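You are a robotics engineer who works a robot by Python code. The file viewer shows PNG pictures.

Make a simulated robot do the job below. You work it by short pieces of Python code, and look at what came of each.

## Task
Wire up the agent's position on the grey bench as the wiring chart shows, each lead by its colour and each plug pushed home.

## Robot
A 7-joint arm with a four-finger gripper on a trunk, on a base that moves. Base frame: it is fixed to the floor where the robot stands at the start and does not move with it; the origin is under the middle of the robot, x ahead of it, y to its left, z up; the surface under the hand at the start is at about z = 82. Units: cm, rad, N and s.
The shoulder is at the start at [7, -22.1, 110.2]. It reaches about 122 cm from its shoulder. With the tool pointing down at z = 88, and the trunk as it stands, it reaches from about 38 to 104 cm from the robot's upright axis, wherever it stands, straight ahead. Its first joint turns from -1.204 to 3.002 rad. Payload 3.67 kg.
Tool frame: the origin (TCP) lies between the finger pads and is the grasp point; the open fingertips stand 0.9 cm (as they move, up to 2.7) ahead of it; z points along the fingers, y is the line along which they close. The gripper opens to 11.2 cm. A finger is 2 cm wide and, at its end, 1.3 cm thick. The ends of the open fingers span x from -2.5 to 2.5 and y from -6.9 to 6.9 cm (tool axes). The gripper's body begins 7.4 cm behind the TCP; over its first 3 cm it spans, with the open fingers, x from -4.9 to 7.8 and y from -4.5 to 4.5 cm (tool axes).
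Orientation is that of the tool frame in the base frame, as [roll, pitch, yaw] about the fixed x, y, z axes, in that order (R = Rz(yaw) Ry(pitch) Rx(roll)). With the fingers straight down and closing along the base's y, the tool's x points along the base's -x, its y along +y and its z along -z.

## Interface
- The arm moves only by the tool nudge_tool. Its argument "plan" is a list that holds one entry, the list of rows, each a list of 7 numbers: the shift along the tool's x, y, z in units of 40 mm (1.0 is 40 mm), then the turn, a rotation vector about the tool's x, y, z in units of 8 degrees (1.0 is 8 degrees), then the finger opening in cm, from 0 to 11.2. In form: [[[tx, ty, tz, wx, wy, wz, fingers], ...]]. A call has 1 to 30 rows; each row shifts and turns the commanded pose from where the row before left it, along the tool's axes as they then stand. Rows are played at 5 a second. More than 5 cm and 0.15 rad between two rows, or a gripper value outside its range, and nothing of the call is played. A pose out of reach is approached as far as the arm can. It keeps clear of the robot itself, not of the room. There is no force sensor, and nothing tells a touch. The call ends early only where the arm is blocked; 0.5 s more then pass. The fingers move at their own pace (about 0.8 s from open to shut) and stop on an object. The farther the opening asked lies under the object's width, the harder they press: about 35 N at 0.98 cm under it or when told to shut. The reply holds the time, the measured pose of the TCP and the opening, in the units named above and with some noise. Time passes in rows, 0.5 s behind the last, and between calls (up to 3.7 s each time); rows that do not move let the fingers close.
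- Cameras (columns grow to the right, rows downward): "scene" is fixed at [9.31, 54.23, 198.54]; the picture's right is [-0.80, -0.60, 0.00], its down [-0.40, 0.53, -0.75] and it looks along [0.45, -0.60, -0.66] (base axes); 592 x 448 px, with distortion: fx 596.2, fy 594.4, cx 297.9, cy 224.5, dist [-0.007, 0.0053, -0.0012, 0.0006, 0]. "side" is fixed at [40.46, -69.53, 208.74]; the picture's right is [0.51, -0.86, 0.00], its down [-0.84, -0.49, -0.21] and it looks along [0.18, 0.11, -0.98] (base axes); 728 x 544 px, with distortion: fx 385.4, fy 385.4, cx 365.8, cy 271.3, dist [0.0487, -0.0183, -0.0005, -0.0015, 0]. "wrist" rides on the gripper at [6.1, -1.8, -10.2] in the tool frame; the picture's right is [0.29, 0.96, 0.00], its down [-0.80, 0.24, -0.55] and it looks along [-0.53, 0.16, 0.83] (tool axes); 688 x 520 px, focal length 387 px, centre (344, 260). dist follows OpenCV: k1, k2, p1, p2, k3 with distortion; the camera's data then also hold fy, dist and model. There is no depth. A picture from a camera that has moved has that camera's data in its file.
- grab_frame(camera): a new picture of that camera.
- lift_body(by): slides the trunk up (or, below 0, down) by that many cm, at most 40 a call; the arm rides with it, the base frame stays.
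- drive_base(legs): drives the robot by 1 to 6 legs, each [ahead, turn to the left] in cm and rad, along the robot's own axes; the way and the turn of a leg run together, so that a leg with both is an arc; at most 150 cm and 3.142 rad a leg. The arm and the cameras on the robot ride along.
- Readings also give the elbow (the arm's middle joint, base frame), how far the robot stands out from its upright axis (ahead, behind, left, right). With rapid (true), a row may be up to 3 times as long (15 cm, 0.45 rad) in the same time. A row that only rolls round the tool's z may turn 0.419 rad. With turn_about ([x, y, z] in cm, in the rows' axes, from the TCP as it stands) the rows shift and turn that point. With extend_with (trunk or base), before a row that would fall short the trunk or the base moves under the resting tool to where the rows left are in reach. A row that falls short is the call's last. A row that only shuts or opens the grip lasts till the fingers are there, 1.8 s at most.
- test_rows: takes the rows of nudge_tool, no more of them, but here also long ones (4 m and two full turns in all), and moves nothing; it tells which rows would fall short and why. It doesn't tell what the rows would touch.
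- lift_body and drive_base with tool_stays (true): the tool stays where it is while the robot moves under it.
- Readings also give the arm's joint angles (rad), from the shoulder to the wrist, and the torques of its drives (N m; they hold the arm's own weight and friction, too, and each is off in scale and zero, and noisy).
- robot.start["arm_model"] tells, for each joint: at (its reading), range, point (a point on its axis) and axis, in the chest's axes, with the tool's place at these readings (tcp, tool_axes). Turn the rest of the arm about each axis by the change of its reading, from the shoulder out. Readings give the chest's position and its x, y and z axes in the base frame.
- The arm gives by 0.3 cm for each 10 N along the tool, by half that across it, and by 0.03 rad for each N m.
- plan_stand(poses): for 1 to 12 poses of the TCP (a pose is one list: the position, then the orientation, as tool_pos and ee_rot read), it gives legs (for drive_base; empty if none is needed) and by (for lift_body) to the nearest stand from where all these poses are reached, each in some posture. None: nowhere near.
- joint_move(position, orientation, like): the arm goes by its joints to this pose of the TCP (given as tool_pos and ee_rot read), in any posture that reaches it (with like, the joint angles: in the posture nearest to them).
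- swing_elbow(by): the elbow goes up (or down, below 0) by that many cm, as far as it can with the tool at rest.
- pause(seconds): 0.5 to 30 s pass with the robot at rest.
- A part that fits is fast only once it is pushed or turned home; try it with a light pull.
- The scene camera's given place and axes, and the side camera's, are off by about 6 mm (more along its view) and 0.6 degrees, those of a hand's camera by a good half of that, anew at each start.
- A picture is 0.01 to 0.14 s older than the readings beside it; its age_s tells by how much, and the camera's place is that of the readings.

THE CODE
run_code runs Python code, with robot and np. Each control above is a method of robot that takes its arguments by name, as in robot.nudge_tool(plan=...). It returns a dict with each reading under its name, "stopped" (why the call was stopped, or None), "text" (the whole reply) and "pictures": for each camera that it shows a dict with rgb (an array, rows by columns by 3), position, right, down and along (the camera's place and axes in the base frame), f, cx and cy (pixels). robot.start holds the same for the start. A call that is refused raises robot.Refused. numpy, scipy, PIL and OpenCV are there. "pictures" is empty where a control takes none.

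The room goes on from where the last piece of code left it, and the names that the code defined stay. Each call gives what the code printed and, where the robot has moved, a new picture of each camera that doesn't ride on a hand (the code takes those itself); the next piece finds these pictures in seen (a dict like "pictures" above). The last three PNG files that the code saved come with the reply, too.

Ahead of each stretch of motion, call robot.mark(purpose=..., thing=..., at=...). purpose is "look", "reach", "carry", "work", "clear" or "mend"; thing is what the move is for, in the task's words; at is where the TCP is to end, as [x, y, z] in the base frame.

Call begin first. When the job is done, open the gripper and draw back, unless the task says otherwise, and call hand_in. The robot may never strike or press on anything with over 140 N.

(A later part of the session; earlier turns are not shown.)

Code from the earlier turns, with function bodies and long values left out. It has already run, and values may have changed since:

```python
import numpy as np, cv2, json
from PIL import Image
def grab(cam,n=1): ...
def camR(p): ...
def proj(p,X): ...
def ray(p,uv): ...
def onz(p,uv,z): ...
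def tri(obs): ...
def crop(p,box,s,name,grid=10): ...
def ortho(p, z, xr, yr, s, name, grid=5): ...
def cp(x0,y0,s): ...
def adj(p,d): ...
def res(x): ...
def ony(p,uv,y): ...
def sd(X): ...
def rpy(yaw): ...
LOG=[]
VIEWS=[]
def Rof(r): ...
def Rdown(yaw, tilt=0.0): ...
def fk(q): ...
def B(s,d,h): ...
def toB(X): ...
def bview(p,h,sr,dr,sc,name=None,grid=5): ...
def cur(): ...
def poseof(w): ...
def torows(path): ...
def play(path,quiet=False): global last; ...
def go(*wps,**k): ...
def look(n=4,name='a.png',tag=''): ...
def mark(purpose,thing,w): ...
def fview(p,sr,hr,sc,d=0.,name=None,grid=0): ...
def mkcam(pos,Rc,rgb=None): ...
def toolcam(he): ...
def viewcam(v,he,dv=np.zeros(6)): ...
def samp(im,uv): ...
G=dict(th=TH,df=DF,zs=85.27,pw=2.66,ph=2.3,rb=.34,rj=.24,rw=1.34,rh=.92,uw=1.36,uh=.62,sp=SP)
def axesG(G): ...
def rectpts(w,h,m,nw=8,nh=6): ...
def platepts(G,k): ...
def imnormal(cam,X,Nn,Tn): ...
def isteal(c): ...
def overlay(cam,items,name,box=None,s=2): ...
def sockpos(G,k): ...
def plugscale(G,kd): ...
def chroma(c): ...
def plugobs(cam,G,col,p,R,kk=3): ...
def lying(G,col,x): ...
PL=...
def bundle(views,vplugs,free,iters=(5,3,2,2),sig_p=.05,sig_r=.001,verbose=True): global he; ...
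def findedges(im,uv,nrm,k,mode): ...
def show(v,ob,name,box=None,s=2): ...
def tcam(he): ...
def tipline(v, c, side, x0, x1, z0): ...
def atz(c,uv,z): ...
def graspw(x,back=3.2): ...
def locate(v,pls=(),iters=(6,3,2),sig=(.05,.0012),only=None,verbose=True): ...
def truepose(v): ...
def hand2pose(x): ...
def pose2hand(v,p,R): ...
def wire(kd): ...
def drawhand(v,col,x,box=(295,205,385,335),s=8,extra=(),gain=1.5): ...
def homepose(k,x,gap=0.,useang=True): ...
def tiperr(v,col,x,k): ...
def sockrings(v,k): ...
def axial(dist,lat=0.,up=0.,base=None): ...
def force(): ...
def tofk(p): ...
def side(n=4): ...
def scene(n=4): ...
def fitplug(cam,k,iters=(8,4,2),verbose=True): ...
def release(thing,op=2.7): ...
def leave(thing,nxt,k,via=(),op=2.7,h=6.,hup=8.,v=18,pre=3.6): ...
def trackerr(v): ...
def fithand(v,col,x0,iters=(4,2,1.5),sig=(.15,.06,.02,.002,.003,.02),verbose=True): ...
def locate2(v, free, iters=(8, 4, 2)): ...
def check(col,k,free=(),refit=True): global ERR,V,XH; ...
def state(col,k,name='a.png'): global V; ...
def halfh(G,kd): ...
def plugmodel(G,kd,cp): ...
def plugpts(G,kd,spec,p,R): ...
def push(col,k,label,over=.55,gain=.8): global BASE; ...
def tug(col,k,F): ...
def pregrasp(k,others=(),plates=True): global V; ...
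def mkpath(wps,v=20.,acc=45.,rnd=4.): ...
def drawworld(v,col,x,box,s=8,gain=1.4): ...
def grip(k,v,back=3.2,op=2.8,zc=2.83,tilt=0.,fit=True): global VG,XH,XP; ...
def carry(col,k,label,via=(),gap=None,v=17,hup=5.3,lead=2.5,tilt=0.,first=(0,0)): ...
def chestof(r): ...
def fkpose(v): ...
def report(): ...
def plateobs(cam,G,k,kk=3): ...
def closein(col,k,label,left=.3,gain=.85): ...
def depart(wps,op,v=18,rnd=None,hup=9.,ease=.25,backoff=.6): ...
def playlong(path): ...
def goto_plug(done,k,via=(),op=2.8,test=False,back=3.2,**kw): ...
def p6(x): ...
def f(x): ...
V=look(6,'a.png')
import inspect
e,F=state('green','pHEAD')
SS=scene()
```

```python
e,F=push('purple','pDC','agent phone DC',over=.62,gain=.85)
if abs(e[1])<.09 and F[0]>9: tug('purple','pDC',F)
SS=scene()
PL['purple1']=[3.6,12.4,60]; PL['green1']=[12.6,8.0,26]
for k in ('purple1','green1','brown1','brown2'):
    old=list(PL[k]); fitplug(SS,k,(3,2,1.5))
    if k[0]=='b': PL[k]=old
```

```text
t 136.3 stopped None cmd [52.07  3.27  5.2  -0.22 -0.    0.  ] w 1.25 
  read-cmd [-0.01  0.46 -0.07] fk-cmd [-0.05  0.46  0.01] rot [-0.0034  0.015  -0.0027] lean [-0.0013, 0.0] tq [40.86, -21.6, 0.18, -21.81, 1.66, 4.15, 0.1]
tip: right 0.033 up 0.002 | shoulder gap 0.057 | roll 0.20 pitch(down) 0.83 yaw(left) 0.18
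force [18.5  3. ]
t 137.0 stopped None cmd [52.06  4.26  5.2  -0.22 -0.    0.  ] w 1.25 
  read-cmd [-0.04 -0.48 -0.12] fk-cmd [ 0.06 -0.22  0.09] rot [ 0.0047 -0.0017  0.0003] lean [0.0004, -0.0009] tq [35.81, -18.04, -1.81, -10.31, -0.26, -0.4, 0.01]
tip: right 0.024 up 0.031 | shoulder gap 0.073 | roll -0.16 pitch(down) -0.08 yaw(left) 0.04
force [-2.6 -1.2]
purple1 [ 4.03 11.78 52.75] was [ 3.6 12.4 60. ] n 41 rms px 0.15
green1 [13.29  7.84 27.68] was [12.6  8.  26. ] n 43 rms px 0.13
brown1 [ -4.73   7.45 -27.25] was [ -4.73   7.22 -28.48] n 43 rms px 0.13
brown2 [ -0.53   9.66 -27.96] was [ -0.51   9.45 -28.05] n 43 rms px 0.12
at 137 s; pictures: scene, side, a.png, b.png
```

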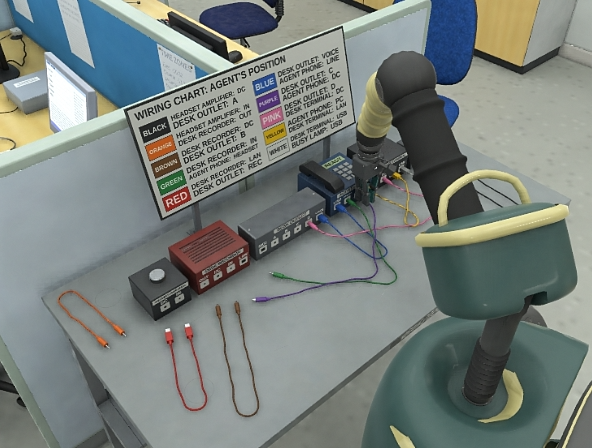

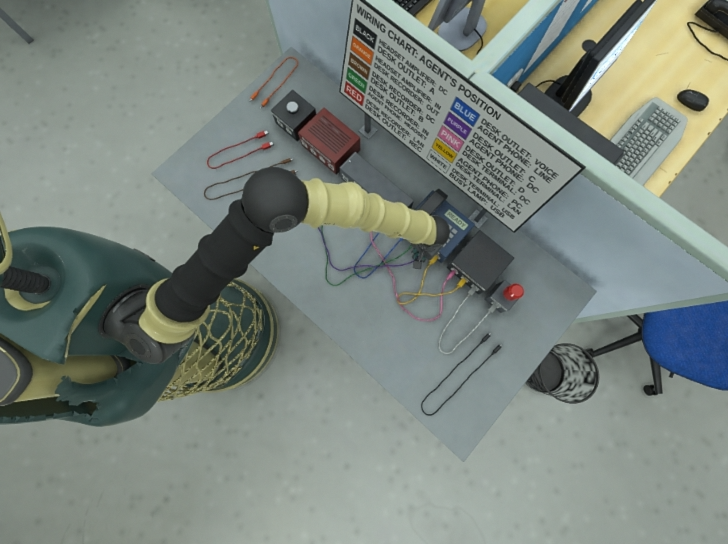

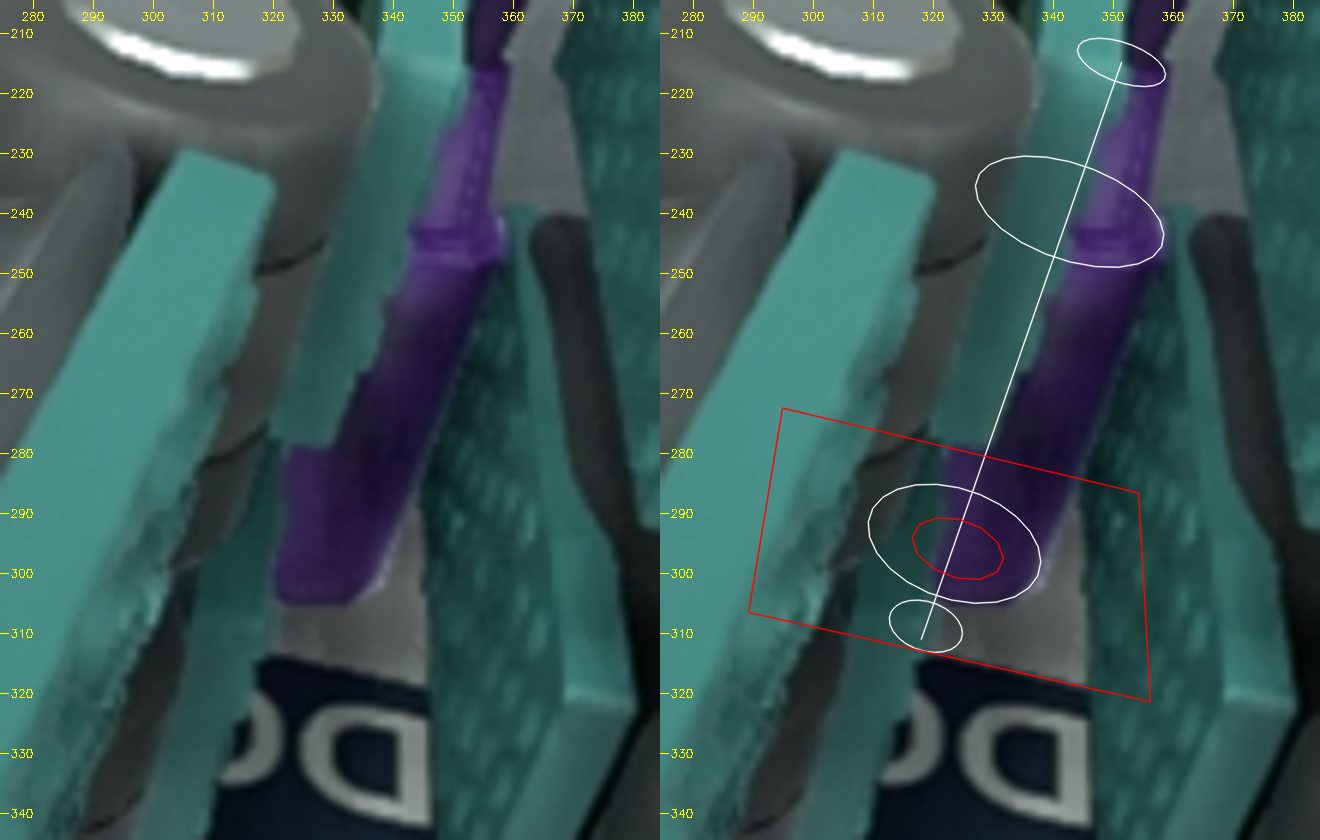

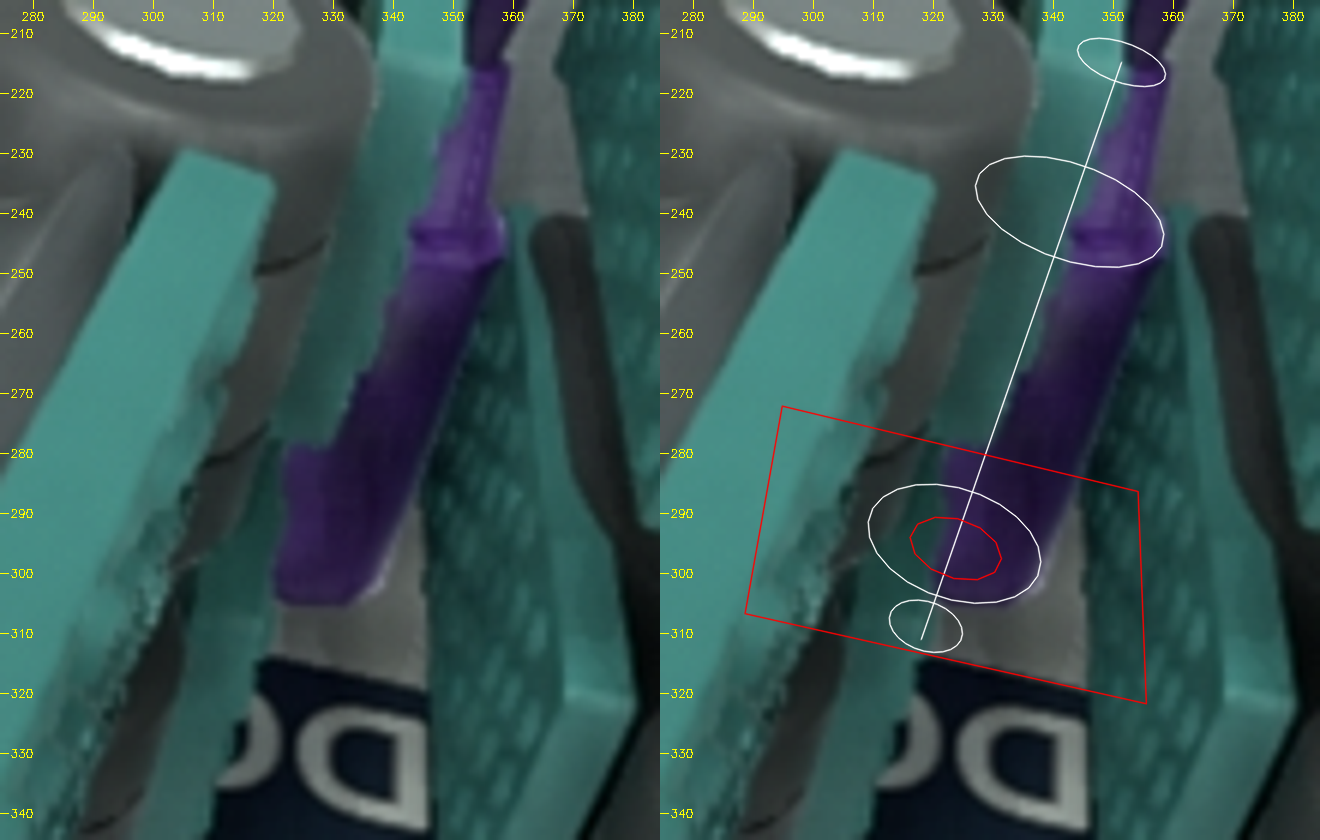

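```python
n_,t_=axesG(G)
for i,v in enumerate(VIEWS):
    w=LOG[v['log']]['cmd']
    if w[1]<4.8 and 'dv' in v:
        tp,tR=truepose(v)
        print(i,np.round(w[:3],2),'TCP to face %.3f'%(-(tp-sockpos(G,'oD'))@n_),'h over socket %.3f'%(tp[2]-G['zs']),round(v['w'],2))
```

```text
4 [32.31  3.69  5.21] TCP to face 3.388 h over socket 2.381 1.23
5 [32.31  3.39  5.21] TCP to face 3.236 h over socket 2.394 1.23
6 [32.31  3.14  5.21] TCP to face 3.212 h over socket 2.404 1.23
7 [32.31  4.02  5.21] TCP to face 3.250 h over socket 2.360 1.23
8 [32.31  4.17  5.21] TCP to face 3.277 h over socket 2.346 1.23
12 [63.79  3.31  5.06] TCP to face 3.260 h over socket 2.301 1.26
13 [63.79  4.14  5.06] TCP to face 3.289 h over socket 2.271 1.26
18 [36.6   3.59  5.11] TCP to face 3.390 h over socket 2.259 1.59
19 [36.6   4.46  5.11] TCP to face 3.417 h over socket 2.214 1.59
24 [43.65  3.5   5.04] TCP to face 3.173 h over socket 2.275 1.6
25 [43.65  4.3   5.04] TCP to face 3.212 h over socket 2.225 1.6
37 [80.57  3.79  5.13] TCP to face 3.414 h over socket 2.272 1.59
38 [80.57  4.59  5.13] TCP to face 3.462 h over socket 2.260 1.59
39 [80.57  4.74  5.13] TCP to face 3.518 h over socket 2.260 1.59
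43 [72.21  3.19  5.05] TCP to face 3.038 h over socket 2.224 1.62
44 [72.2   4.2   5.05] TCP to face 3.111 h over socket 2.202 1.62
48 [56.22  3.22  5.16] TCP to face 3.012 h over socket 2.322 1.59
49 [56.21  4.07  5.16] TCP to face 3.048 h over socket 2.291 1.59
55 [68.01  3.46  5.14] TCP to face 3.245 h over socket 2.353 1.61
56 [68.    4.34  5.14] TCP to face 3.282 h over socket 2.304 1.61
61 [47.95  3.5   5.2 ] TCP to face 3.242 h over socket 2.276 1.26
62 [47.95  3.3   5.2 ] TCP to face 3.227 h over socket 2.298 1.26
63 [47.94  4.19  5.2 ] TCP to face 3.271 h over socket 2.243 1.26
67 [52.07  3.27  5.2 ] TCP to face 3.210 h over socket 2.295 1.25
68 [52.06  4.26  5.2 ] TCP to face 3.262 h over socket 2.260 1.25
at 137 s; pictures: none, as the robot has not moved
```

```python
ims=[np.array(Image.fromarray(np.clip(VIEWS[i]['rgb'][280:335,300:355]*1.8,0,255).astype(np.uint8)).resize((440,440),Image.BICUBIC)) for i in (6,8,12,13,62,63,67,68)]
Image.fromarray(np.vstack([np.hstack(ims[:4]),np.hstack(ims[4:])])).save('a.png')
```

```text
at 137 s; pictures: a.png
```

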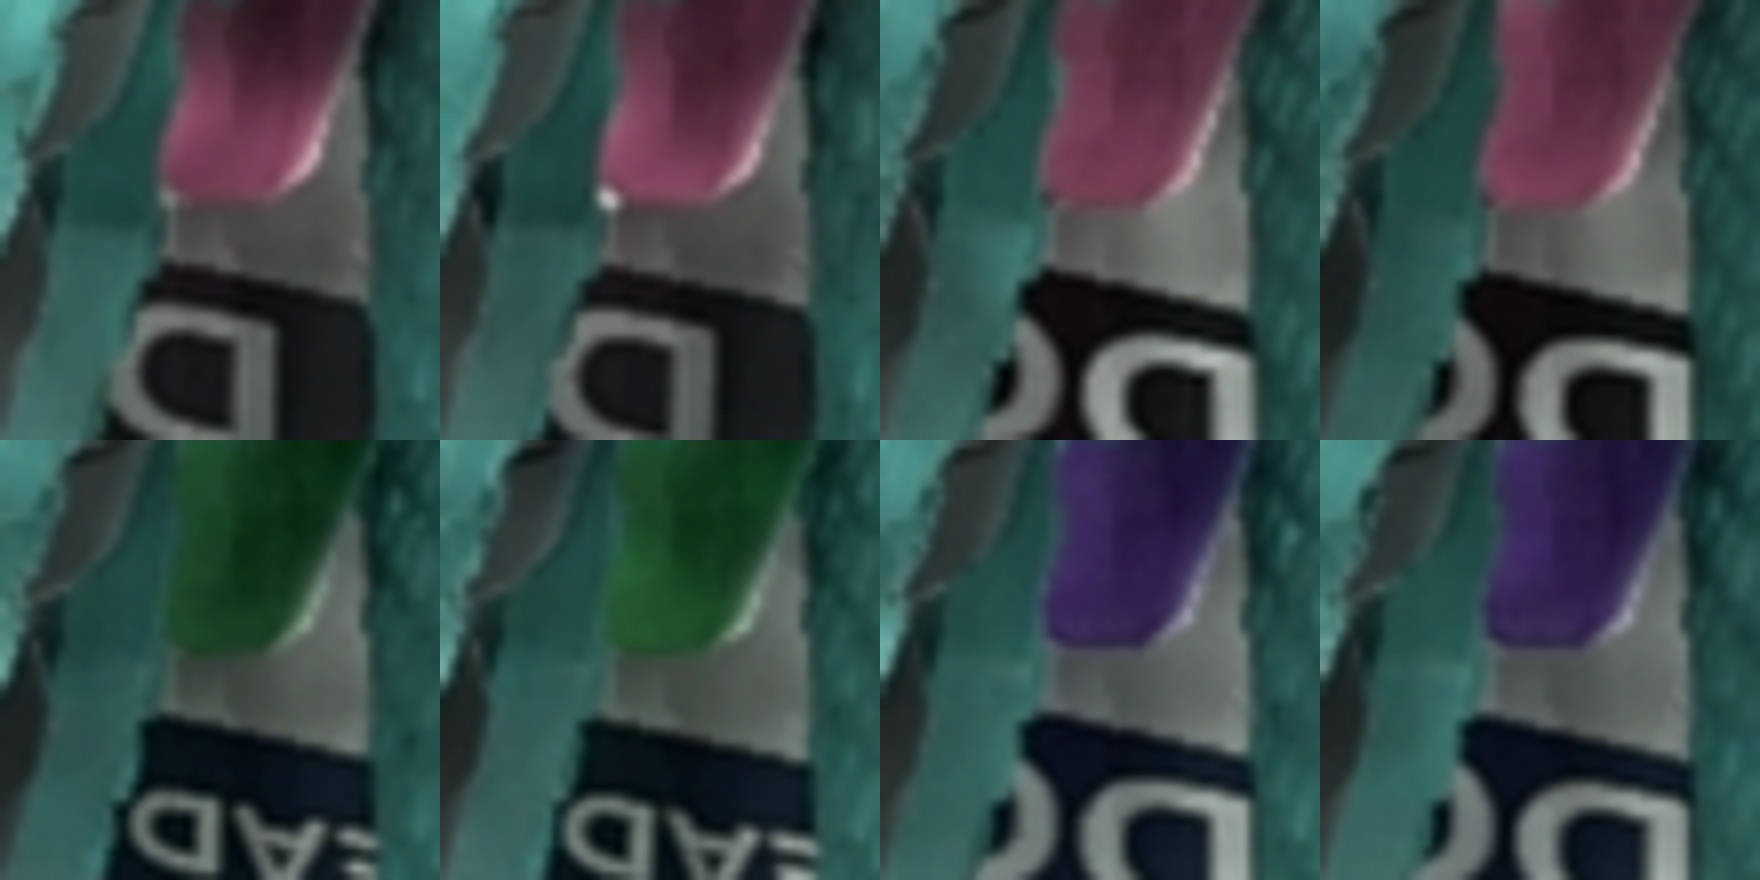

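```python
PL['purple1'][1]-=.2; PL['green1'][1]-=.2
goto_plug('purple lead plug','purple1',via=[[17,13,10.5,40,0,3.6]],op=2.8,v=22)
pregrasp('purple1',others=('green1','brown2'))
```

```text
t 140.8 stopped None cmd [ 6.58 13.52  6.   52.75 -0.    3.6 ] w 3.52 
  read-cmd [-0.29 -0.23 -0.11] fk-cmd [-0.3  -0.28  0.06] rot [0.001  0.0015 0.0056] lean [0.0001, -0.0002] tq [35.29, 1.88, -1.42, -8.53, -0.08, 0.25, 0.09]
locate dv(s,d,h) [0.137 0.035 0.02 ] [-0.0005  0.0003 -0.0003] rms px 0.23 [('rIN', 40), ('rLAN', 37)]
purple1 [ 4.02 11.67 52.75] was [ 4.03 11.58 52.75] n 43 rms px 0.15
green1 [13.25  7.68 27.8 ] was [13.29  7.64 27.68] n 41 rms px 0.37
brown2 [ -0.46   9.51 -28.47] was [ -0.51   9.45 -28.05] n 40 rms px 0.35
at 141 s; pictures: scene, side, a.png
```

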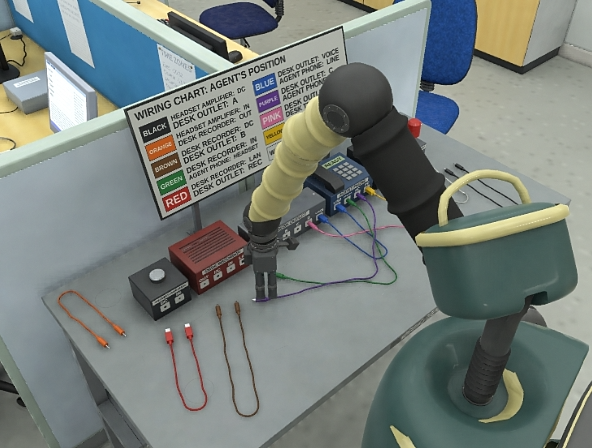

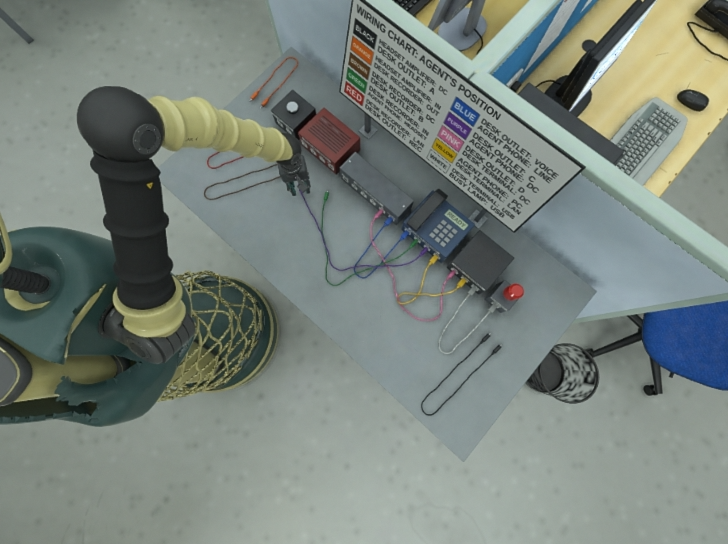

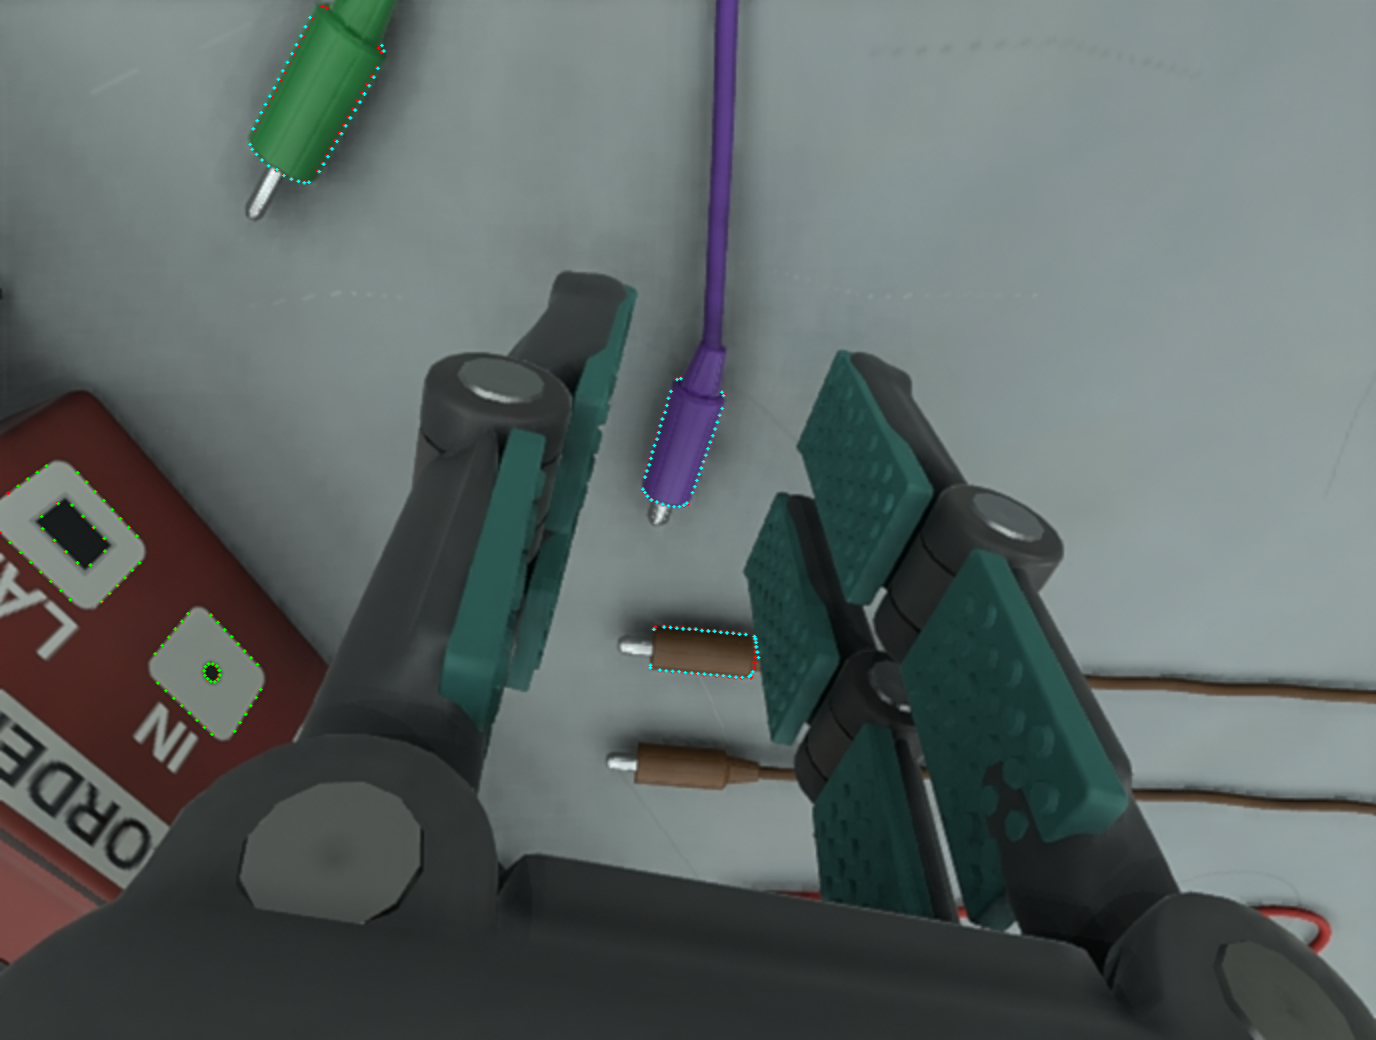

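```python
grip('purple1',V,back=3.2,op=2.8,zc=2.83)
assert 1.05<VG['w']<1.45,VG['w']
carry('purple','oC','desk outlet C',via=[[25,13,13,5]],hup=14,first=(4,1),v=17)
check('purple','oC')
SS=scene(); bview(SS,.55,(-10,70),(-3,45),16,'c.png',1)
```

```text
t 142.5 stopped None cmd [ 6.68 13.73  2.55 52.75 -0.    0.  ] w 1.21 
  read-cmd [-0.08 -0.24 -0.04] fk-cmd [-0.13 -0.25 -0.05] rot [-0.0016  0.003  -0.0014] lean [0.0002, -0.0003] tq [36.13, -0.24, -0.67, -8.05, -0.3, 0.12, -0.03]
as it lay [-3.245e+00  1.340e-01  2.151e+00 -1.000e-03 -4.000e-03 -1.000e-03] tcp over bench by joints 2.712 by command 2.780
in hand [-3.190e+00  9.000e-03  2.151e+00 -0.000e+00 -4.000e-03 -3.000e-03] prior [-3.245  0.     2.151  0.    -0.004  0.   ] n 18 rms px 0.23
t 146.1 stopped None cmd [28.09  5.65  5.03 -0.22 -0.    0.  ] w 1.21 
  read-cmd [ 0.01 -0.4  -0.21] fk-cmd [-0.02 -0.25 -0.01] rot [0.0007 0.0053 0.003 ] lean [0.0002, -0.0004] tq [38.89, -6.62, -2.45, -8.96, -0.07, 0.15, -0.09]
locate dv(s,d,h) [ 0.069  0.049 -0.016] [-0.0002  0.0004 -0.    ] rms px 0.16 [('rLAN', 17), ('oREC', 40), ('oC', 13), ('oD', 10), ('oVOICE', 17)]
in hand [-3.201  0.007  2.152 -0.    -0.004  0.004] prior [-3.190e+00  9.000e-03  2.151e+00 -0.000e+00 -4.000e-03 -3.000e-03] n 8 rms px 0.19
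tip: right 0.060 up -0.106 | shoulder gap 1.596 | roll -0.05 pitch(down) 0.12 yaw(left) 0.07
force [-0.3 -0.5]
at 146 s; pictures: scene, side, a.png, b.png, c.png
```

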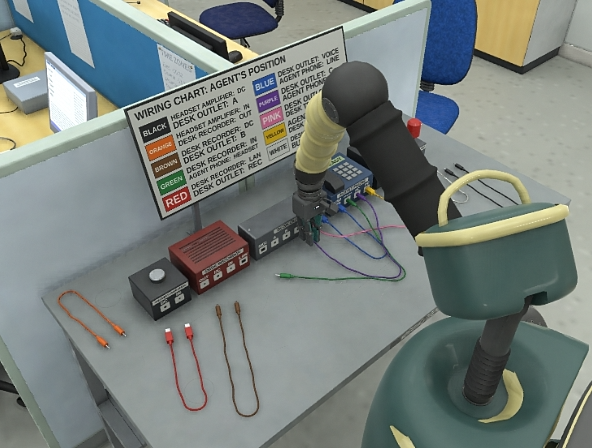

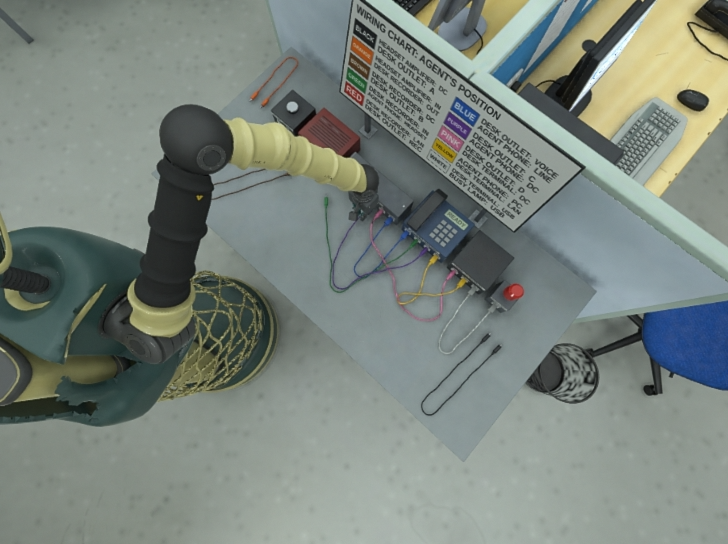

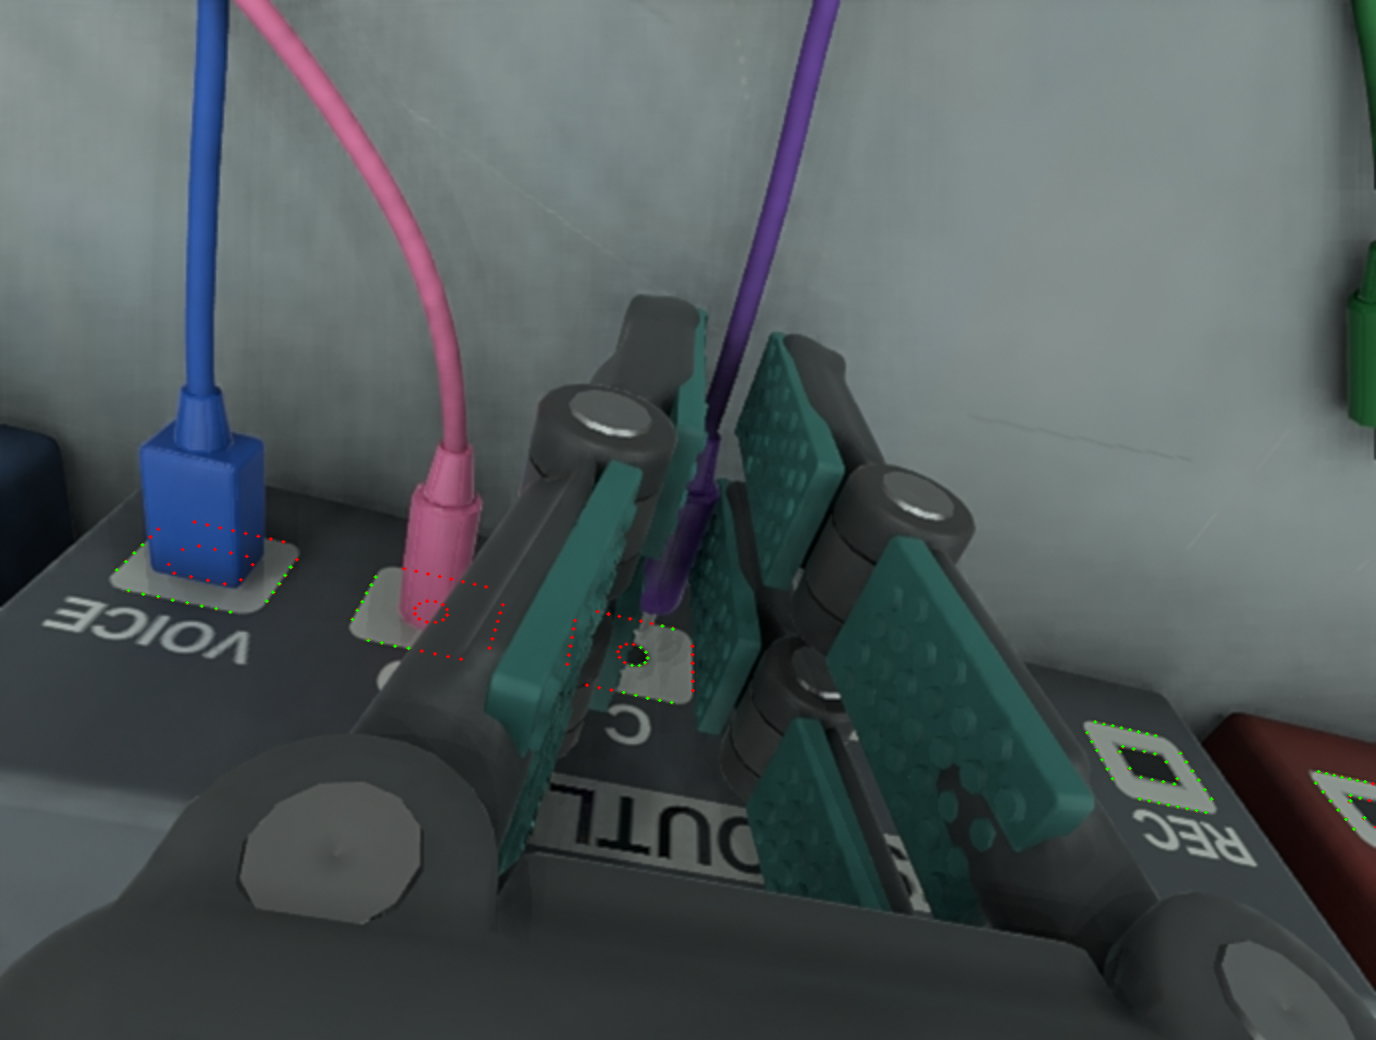

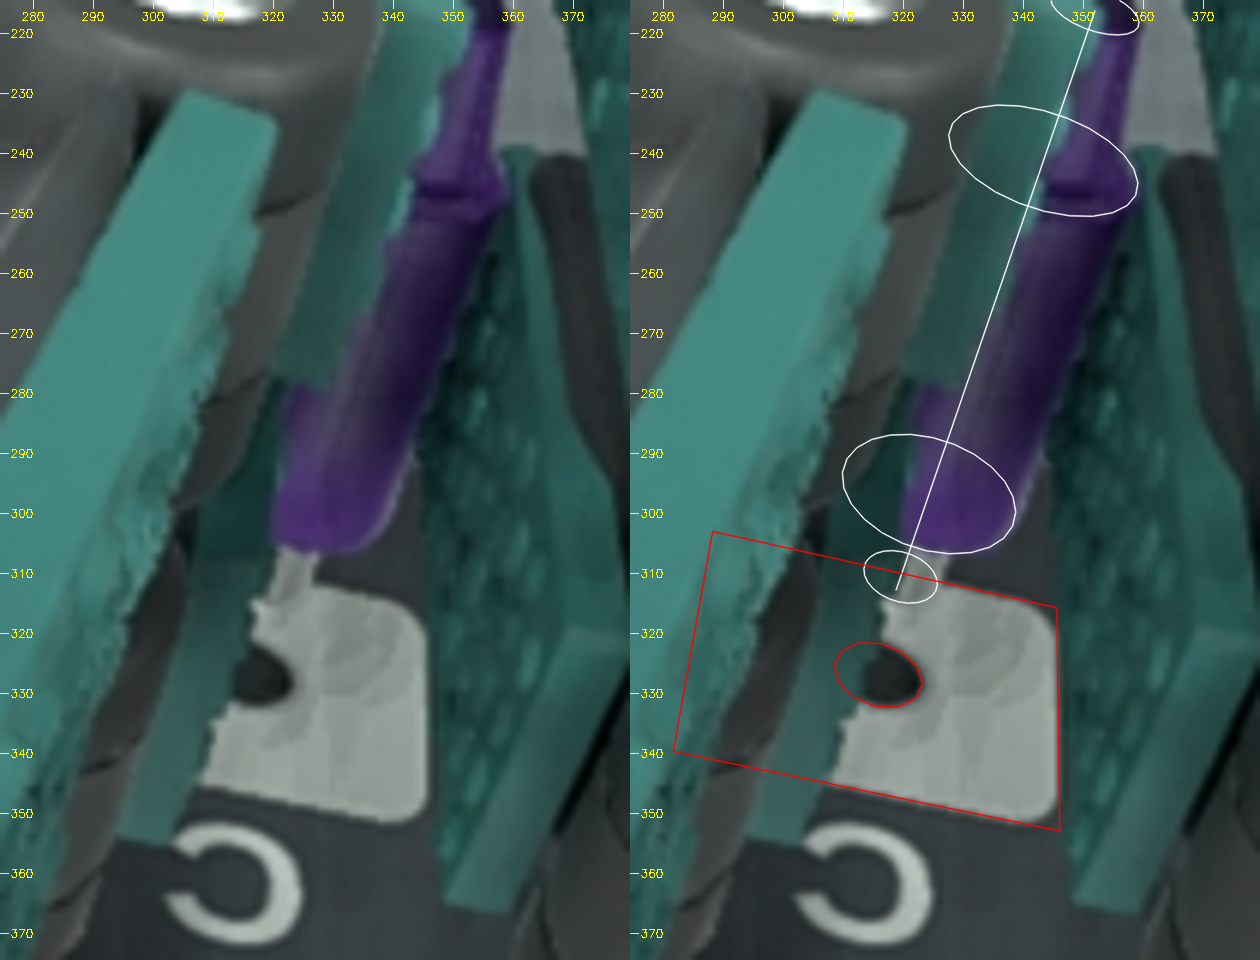

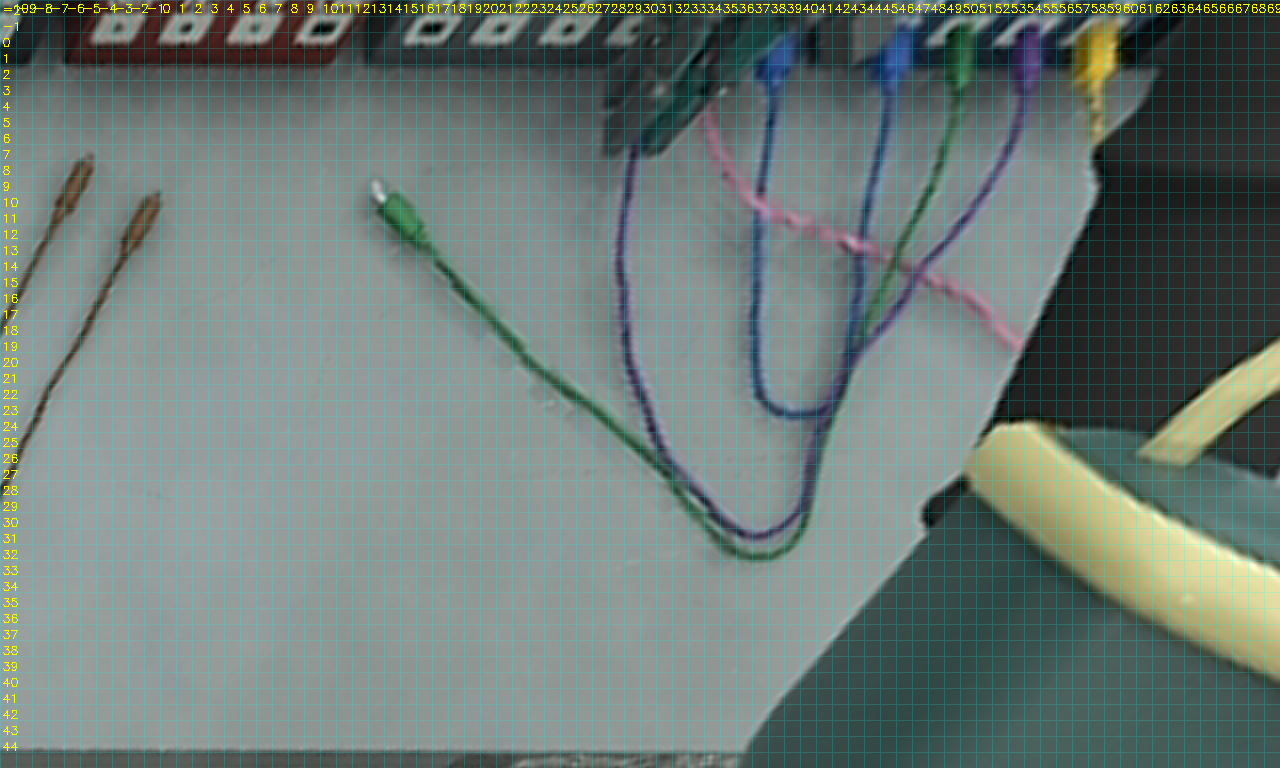

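```python
e,F=push('purple','oC','desk outlet C',over=.68,gain=.8)
if abs(e[1])<.09 and F[0]>9: tug('purple','oC',F)
SS=scene(); PL['green1']=[13.9,9.8,42]; fitplug(SS,'green1',(3,2,1.5)); PL['green1'][1]-=.17
```

```text
t 147.7 stopped None cmd [28.05  3.37  5.11 -0.22 -0.    0.  ] w 1.21 
  read-cmd [-0.01  0.38  0.05] fk-cmd [0.   0.26 0.02] rot [-0.0022  0.0064  0.0018] lean [-0.0009, -0.0001] tq [43.82, -9.79, -2.59, -22.2, 1.36, 4.14, 0.01]
tip: right -0.009 up 0.022 | shoulder gap 0.009 | roll 0.14 pitch(down) 0.19 yaw(left) 0.18
force [18.7 -0.6]
t 148.3 stopped None cmd [28.04  4.37  5.11 -0.22 -0.    0.  ] w 1.21 
  read-cmd [-0.02 -0.58 -0.  ] fk-cmd [ 0.03 -0.41  0.04] rot [ 0.0001 -0.0062  0.0018] lean [0.0008, -0.0007] tq [37.77, -7.26, -3.93, -4.96, -0.7, -2.15, 0.13]
tip: right -0.011 up 0.036 | shoulder gap 0.012 | roll 0.02 pitch(down) -0.49 yaw(left) 0.13
force [-10.5  -1.7]
green1 [14.32  9.35 40.17] was [13.9  9.8 42. ] n 43 rms px 0.16
at 148 s; pictures: scene, side, a.png, b.png
```

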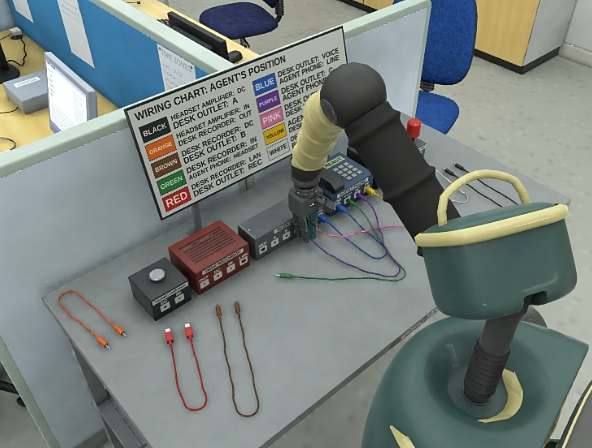

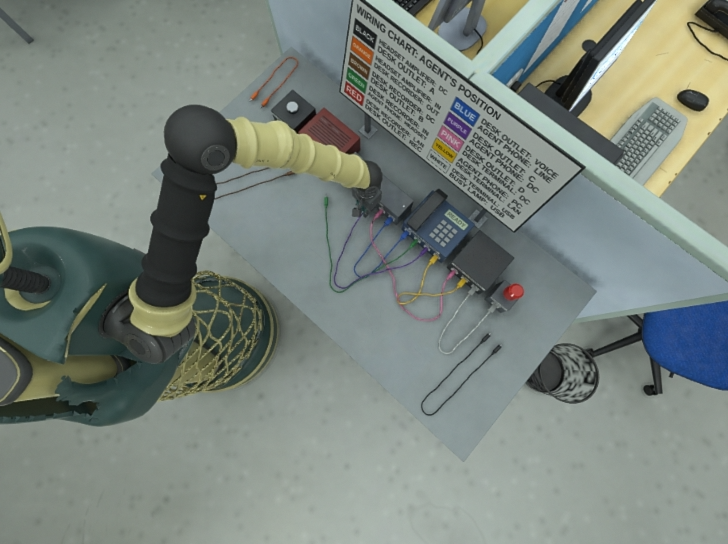

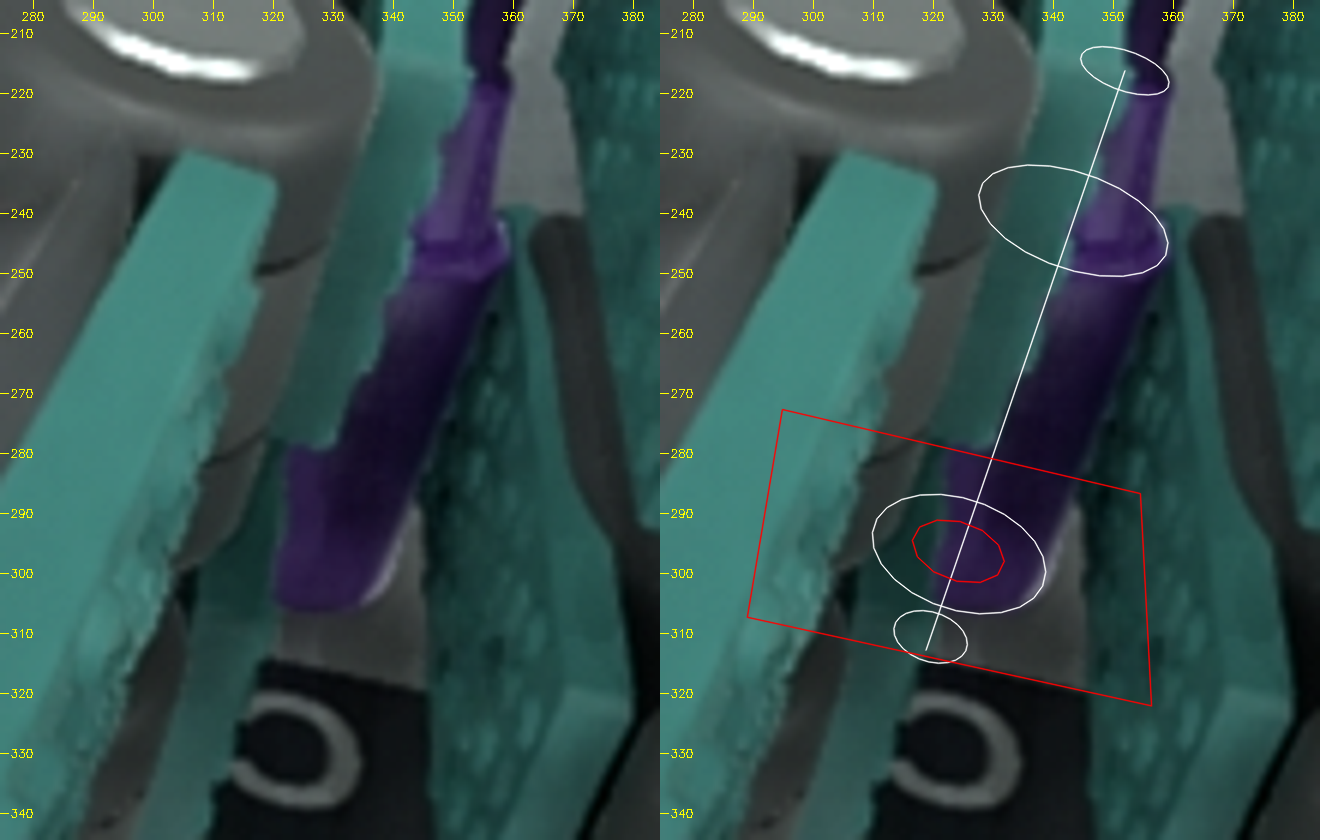

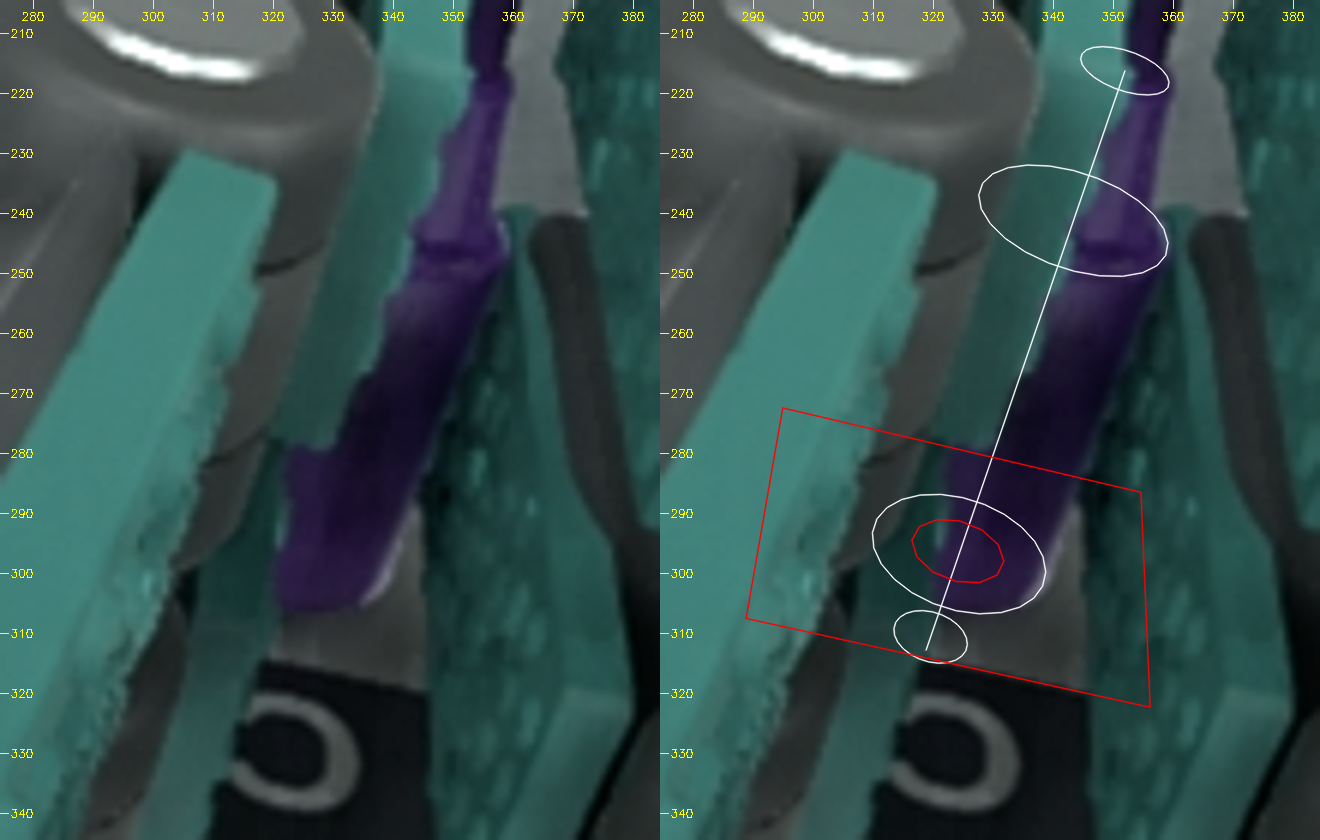

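```python
def tug(col,k,F):
    d=min(.88,.38+.024*(F[0]+4)); play([axial(-d/2),axial(-d)]); return state(col,k,'b.png')
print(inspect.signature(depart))
goto_plug('purple lead plug','green1',via=[[19,11,9,32,0,3.6]],op=2.8,v=18,ease=.35)
pregrasp('green1')
```

```text
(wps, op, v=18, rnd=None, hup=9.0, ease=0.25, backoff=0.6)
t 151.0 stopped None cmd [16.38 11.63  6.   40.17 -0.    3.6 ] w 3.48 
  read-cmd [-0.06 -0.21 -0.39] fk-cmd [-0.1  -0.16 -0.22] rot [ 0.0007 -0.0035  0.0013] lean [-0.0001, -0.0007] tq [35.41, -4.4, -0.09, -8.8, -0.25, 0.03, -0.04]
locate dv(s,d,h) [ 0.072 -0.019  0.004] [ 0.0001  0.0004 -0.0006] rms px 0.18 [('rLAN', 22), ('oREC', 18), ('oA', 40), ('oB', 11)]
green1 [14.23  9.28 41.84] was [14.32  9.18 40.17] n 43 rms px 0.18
at 151 s; pictures: scene, side, a.png
```

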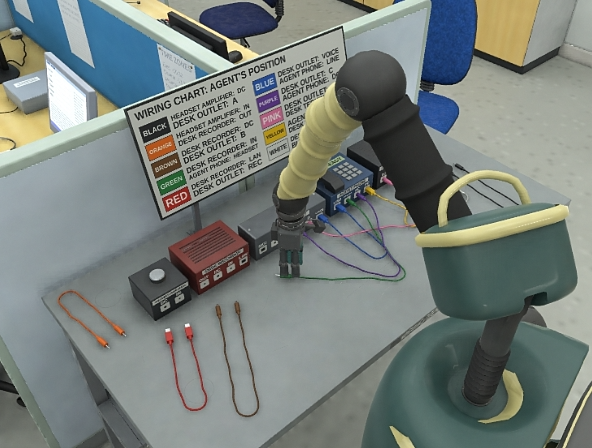

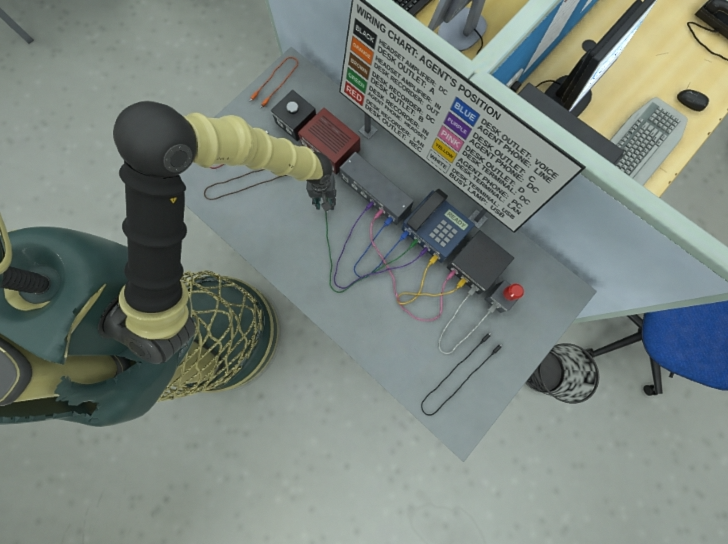

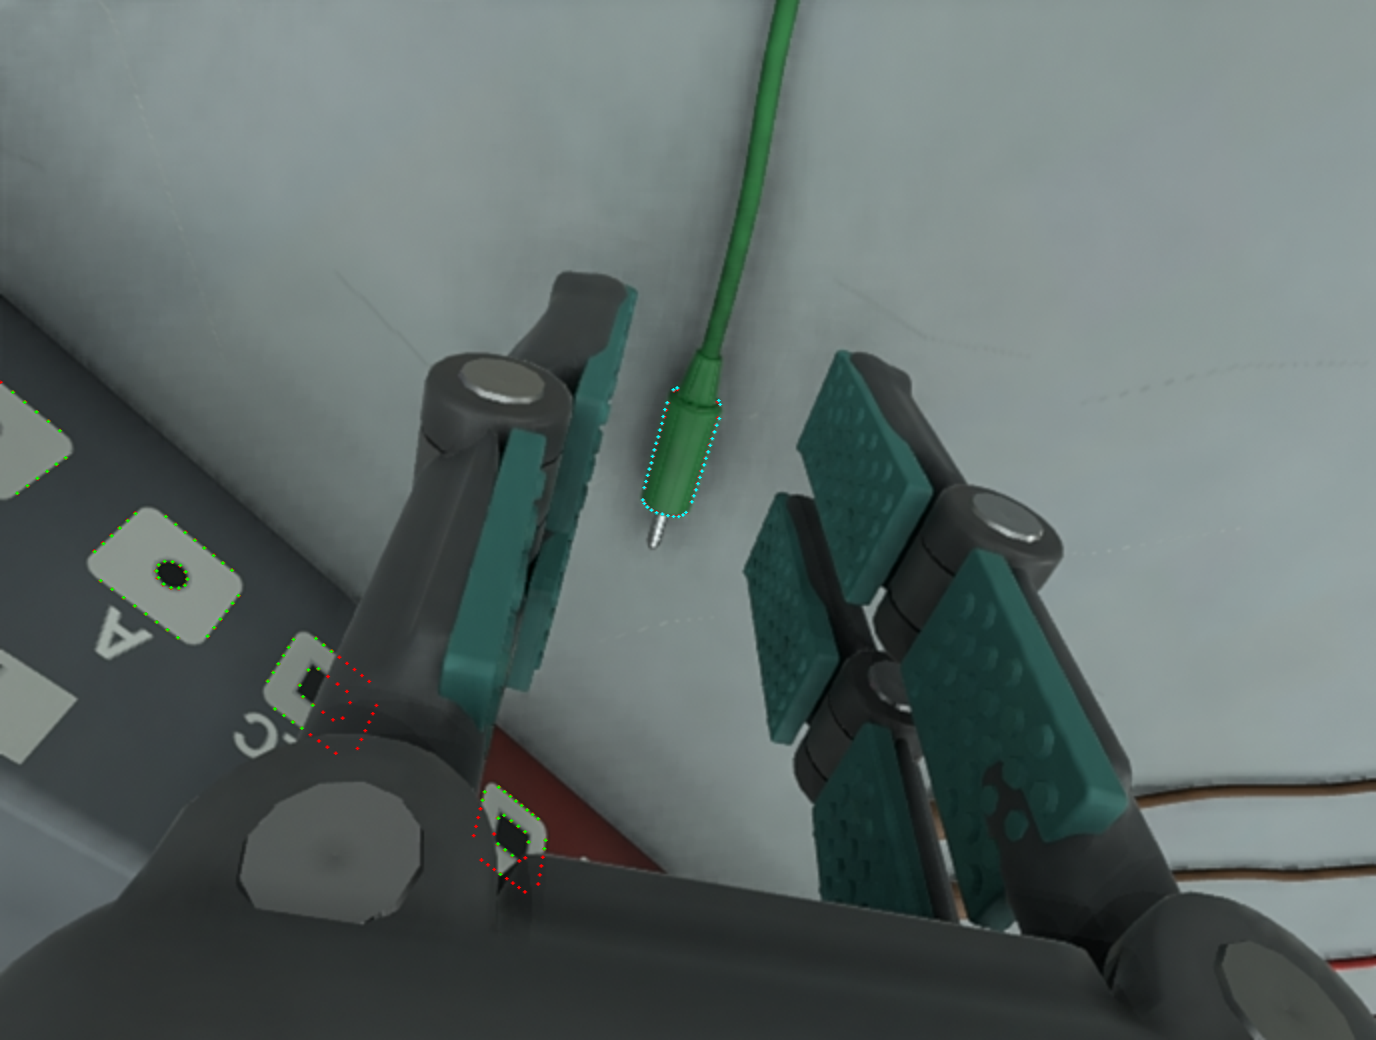

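```python
grip('green1',V,back=3.2,op=2.8,zc=2.83)
assert 1.0<VG['w']<1.4,VG['w']
carry('green','rIN','desk recorder IN',via=[[6,11,7.5,4]],hup=7.5,first=(-2,0),v=14)
check('green','rIN',free=['sr'])
SS=scene(); bview(SS,.55,(-10,70),(-3,45),16,'c.png',1)
```

```text
t 152.8 stopped None cmd [16.39 11.75  2.55 41.84 -0.    0.  ] w 1.26 
  read-cmd [-0.   -0.3  -0.18] fk-cmd [-0.07 -0.2   0.03] rot [-0.0016 -0.0016  0.0023] lean [0.0001, -0.0003] tq [33.82, -3.71, -0.23, -8.52, 0.07, 0.19, 0.0]
as it lay [-3.113e+00  1.090e-01  2.216e+00 -2.000e-03  1.000e-03  3.000e-03] tcp over bench by joints 2.771 by command 2.780
in hand [-3.226e+00  4.100e-02  2.214e+00 -0.000e+00  1.000e-03 -3.000e-03] prior [-3.113e+00  0.000e+00  2.216e+00  0.000e+00  1.000e-03  0.000e+00] n 9 rms px 0.2
t 155.5 stopped None cmd [ 4.67  6.    5.09 -0.22 -0.    0.  ] w 1.26 
  read-cmd [-0.24 -0.21 -0.07] fk-cmd [-0.17 -0.21  0.04] rot [-0.0029 -0.0024 -0.0031] lean [0.0001, -0.0002] tq [40.41, 2.59, -4.34, -8.91, -0.09, 0.19, -0.12]
{'sr': np.float64(2.535)}
locate dv(s,d,h) [ 0.018  0.022 -0.052] [-0.0005  0.0009 -0.0012] rms px 0.19 [('aDC', 15), ('aIN', 40), ('rIN', 12), ('rLAN', 22), ('oREC', 32)]
in hand [-3.247e+00  4.500e-02  2.213e+00 -0.000e+00  1.000e-03 -2.000e-03] prior [-3.226e+00  4.100e-02  2.214e+00 -0.000e+00  1.000e-03 -3.000e-03] n 8 rms px 0.2
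tip: right -0.148 up -0.063 | shoulder gap 1.984 | roll 0.13 pitch(down) -0.02 yaw(left) -0.02
force [-0.3 -0.2]
at 155 s; pictures: scene, side, a.png, b.png, c.png
```

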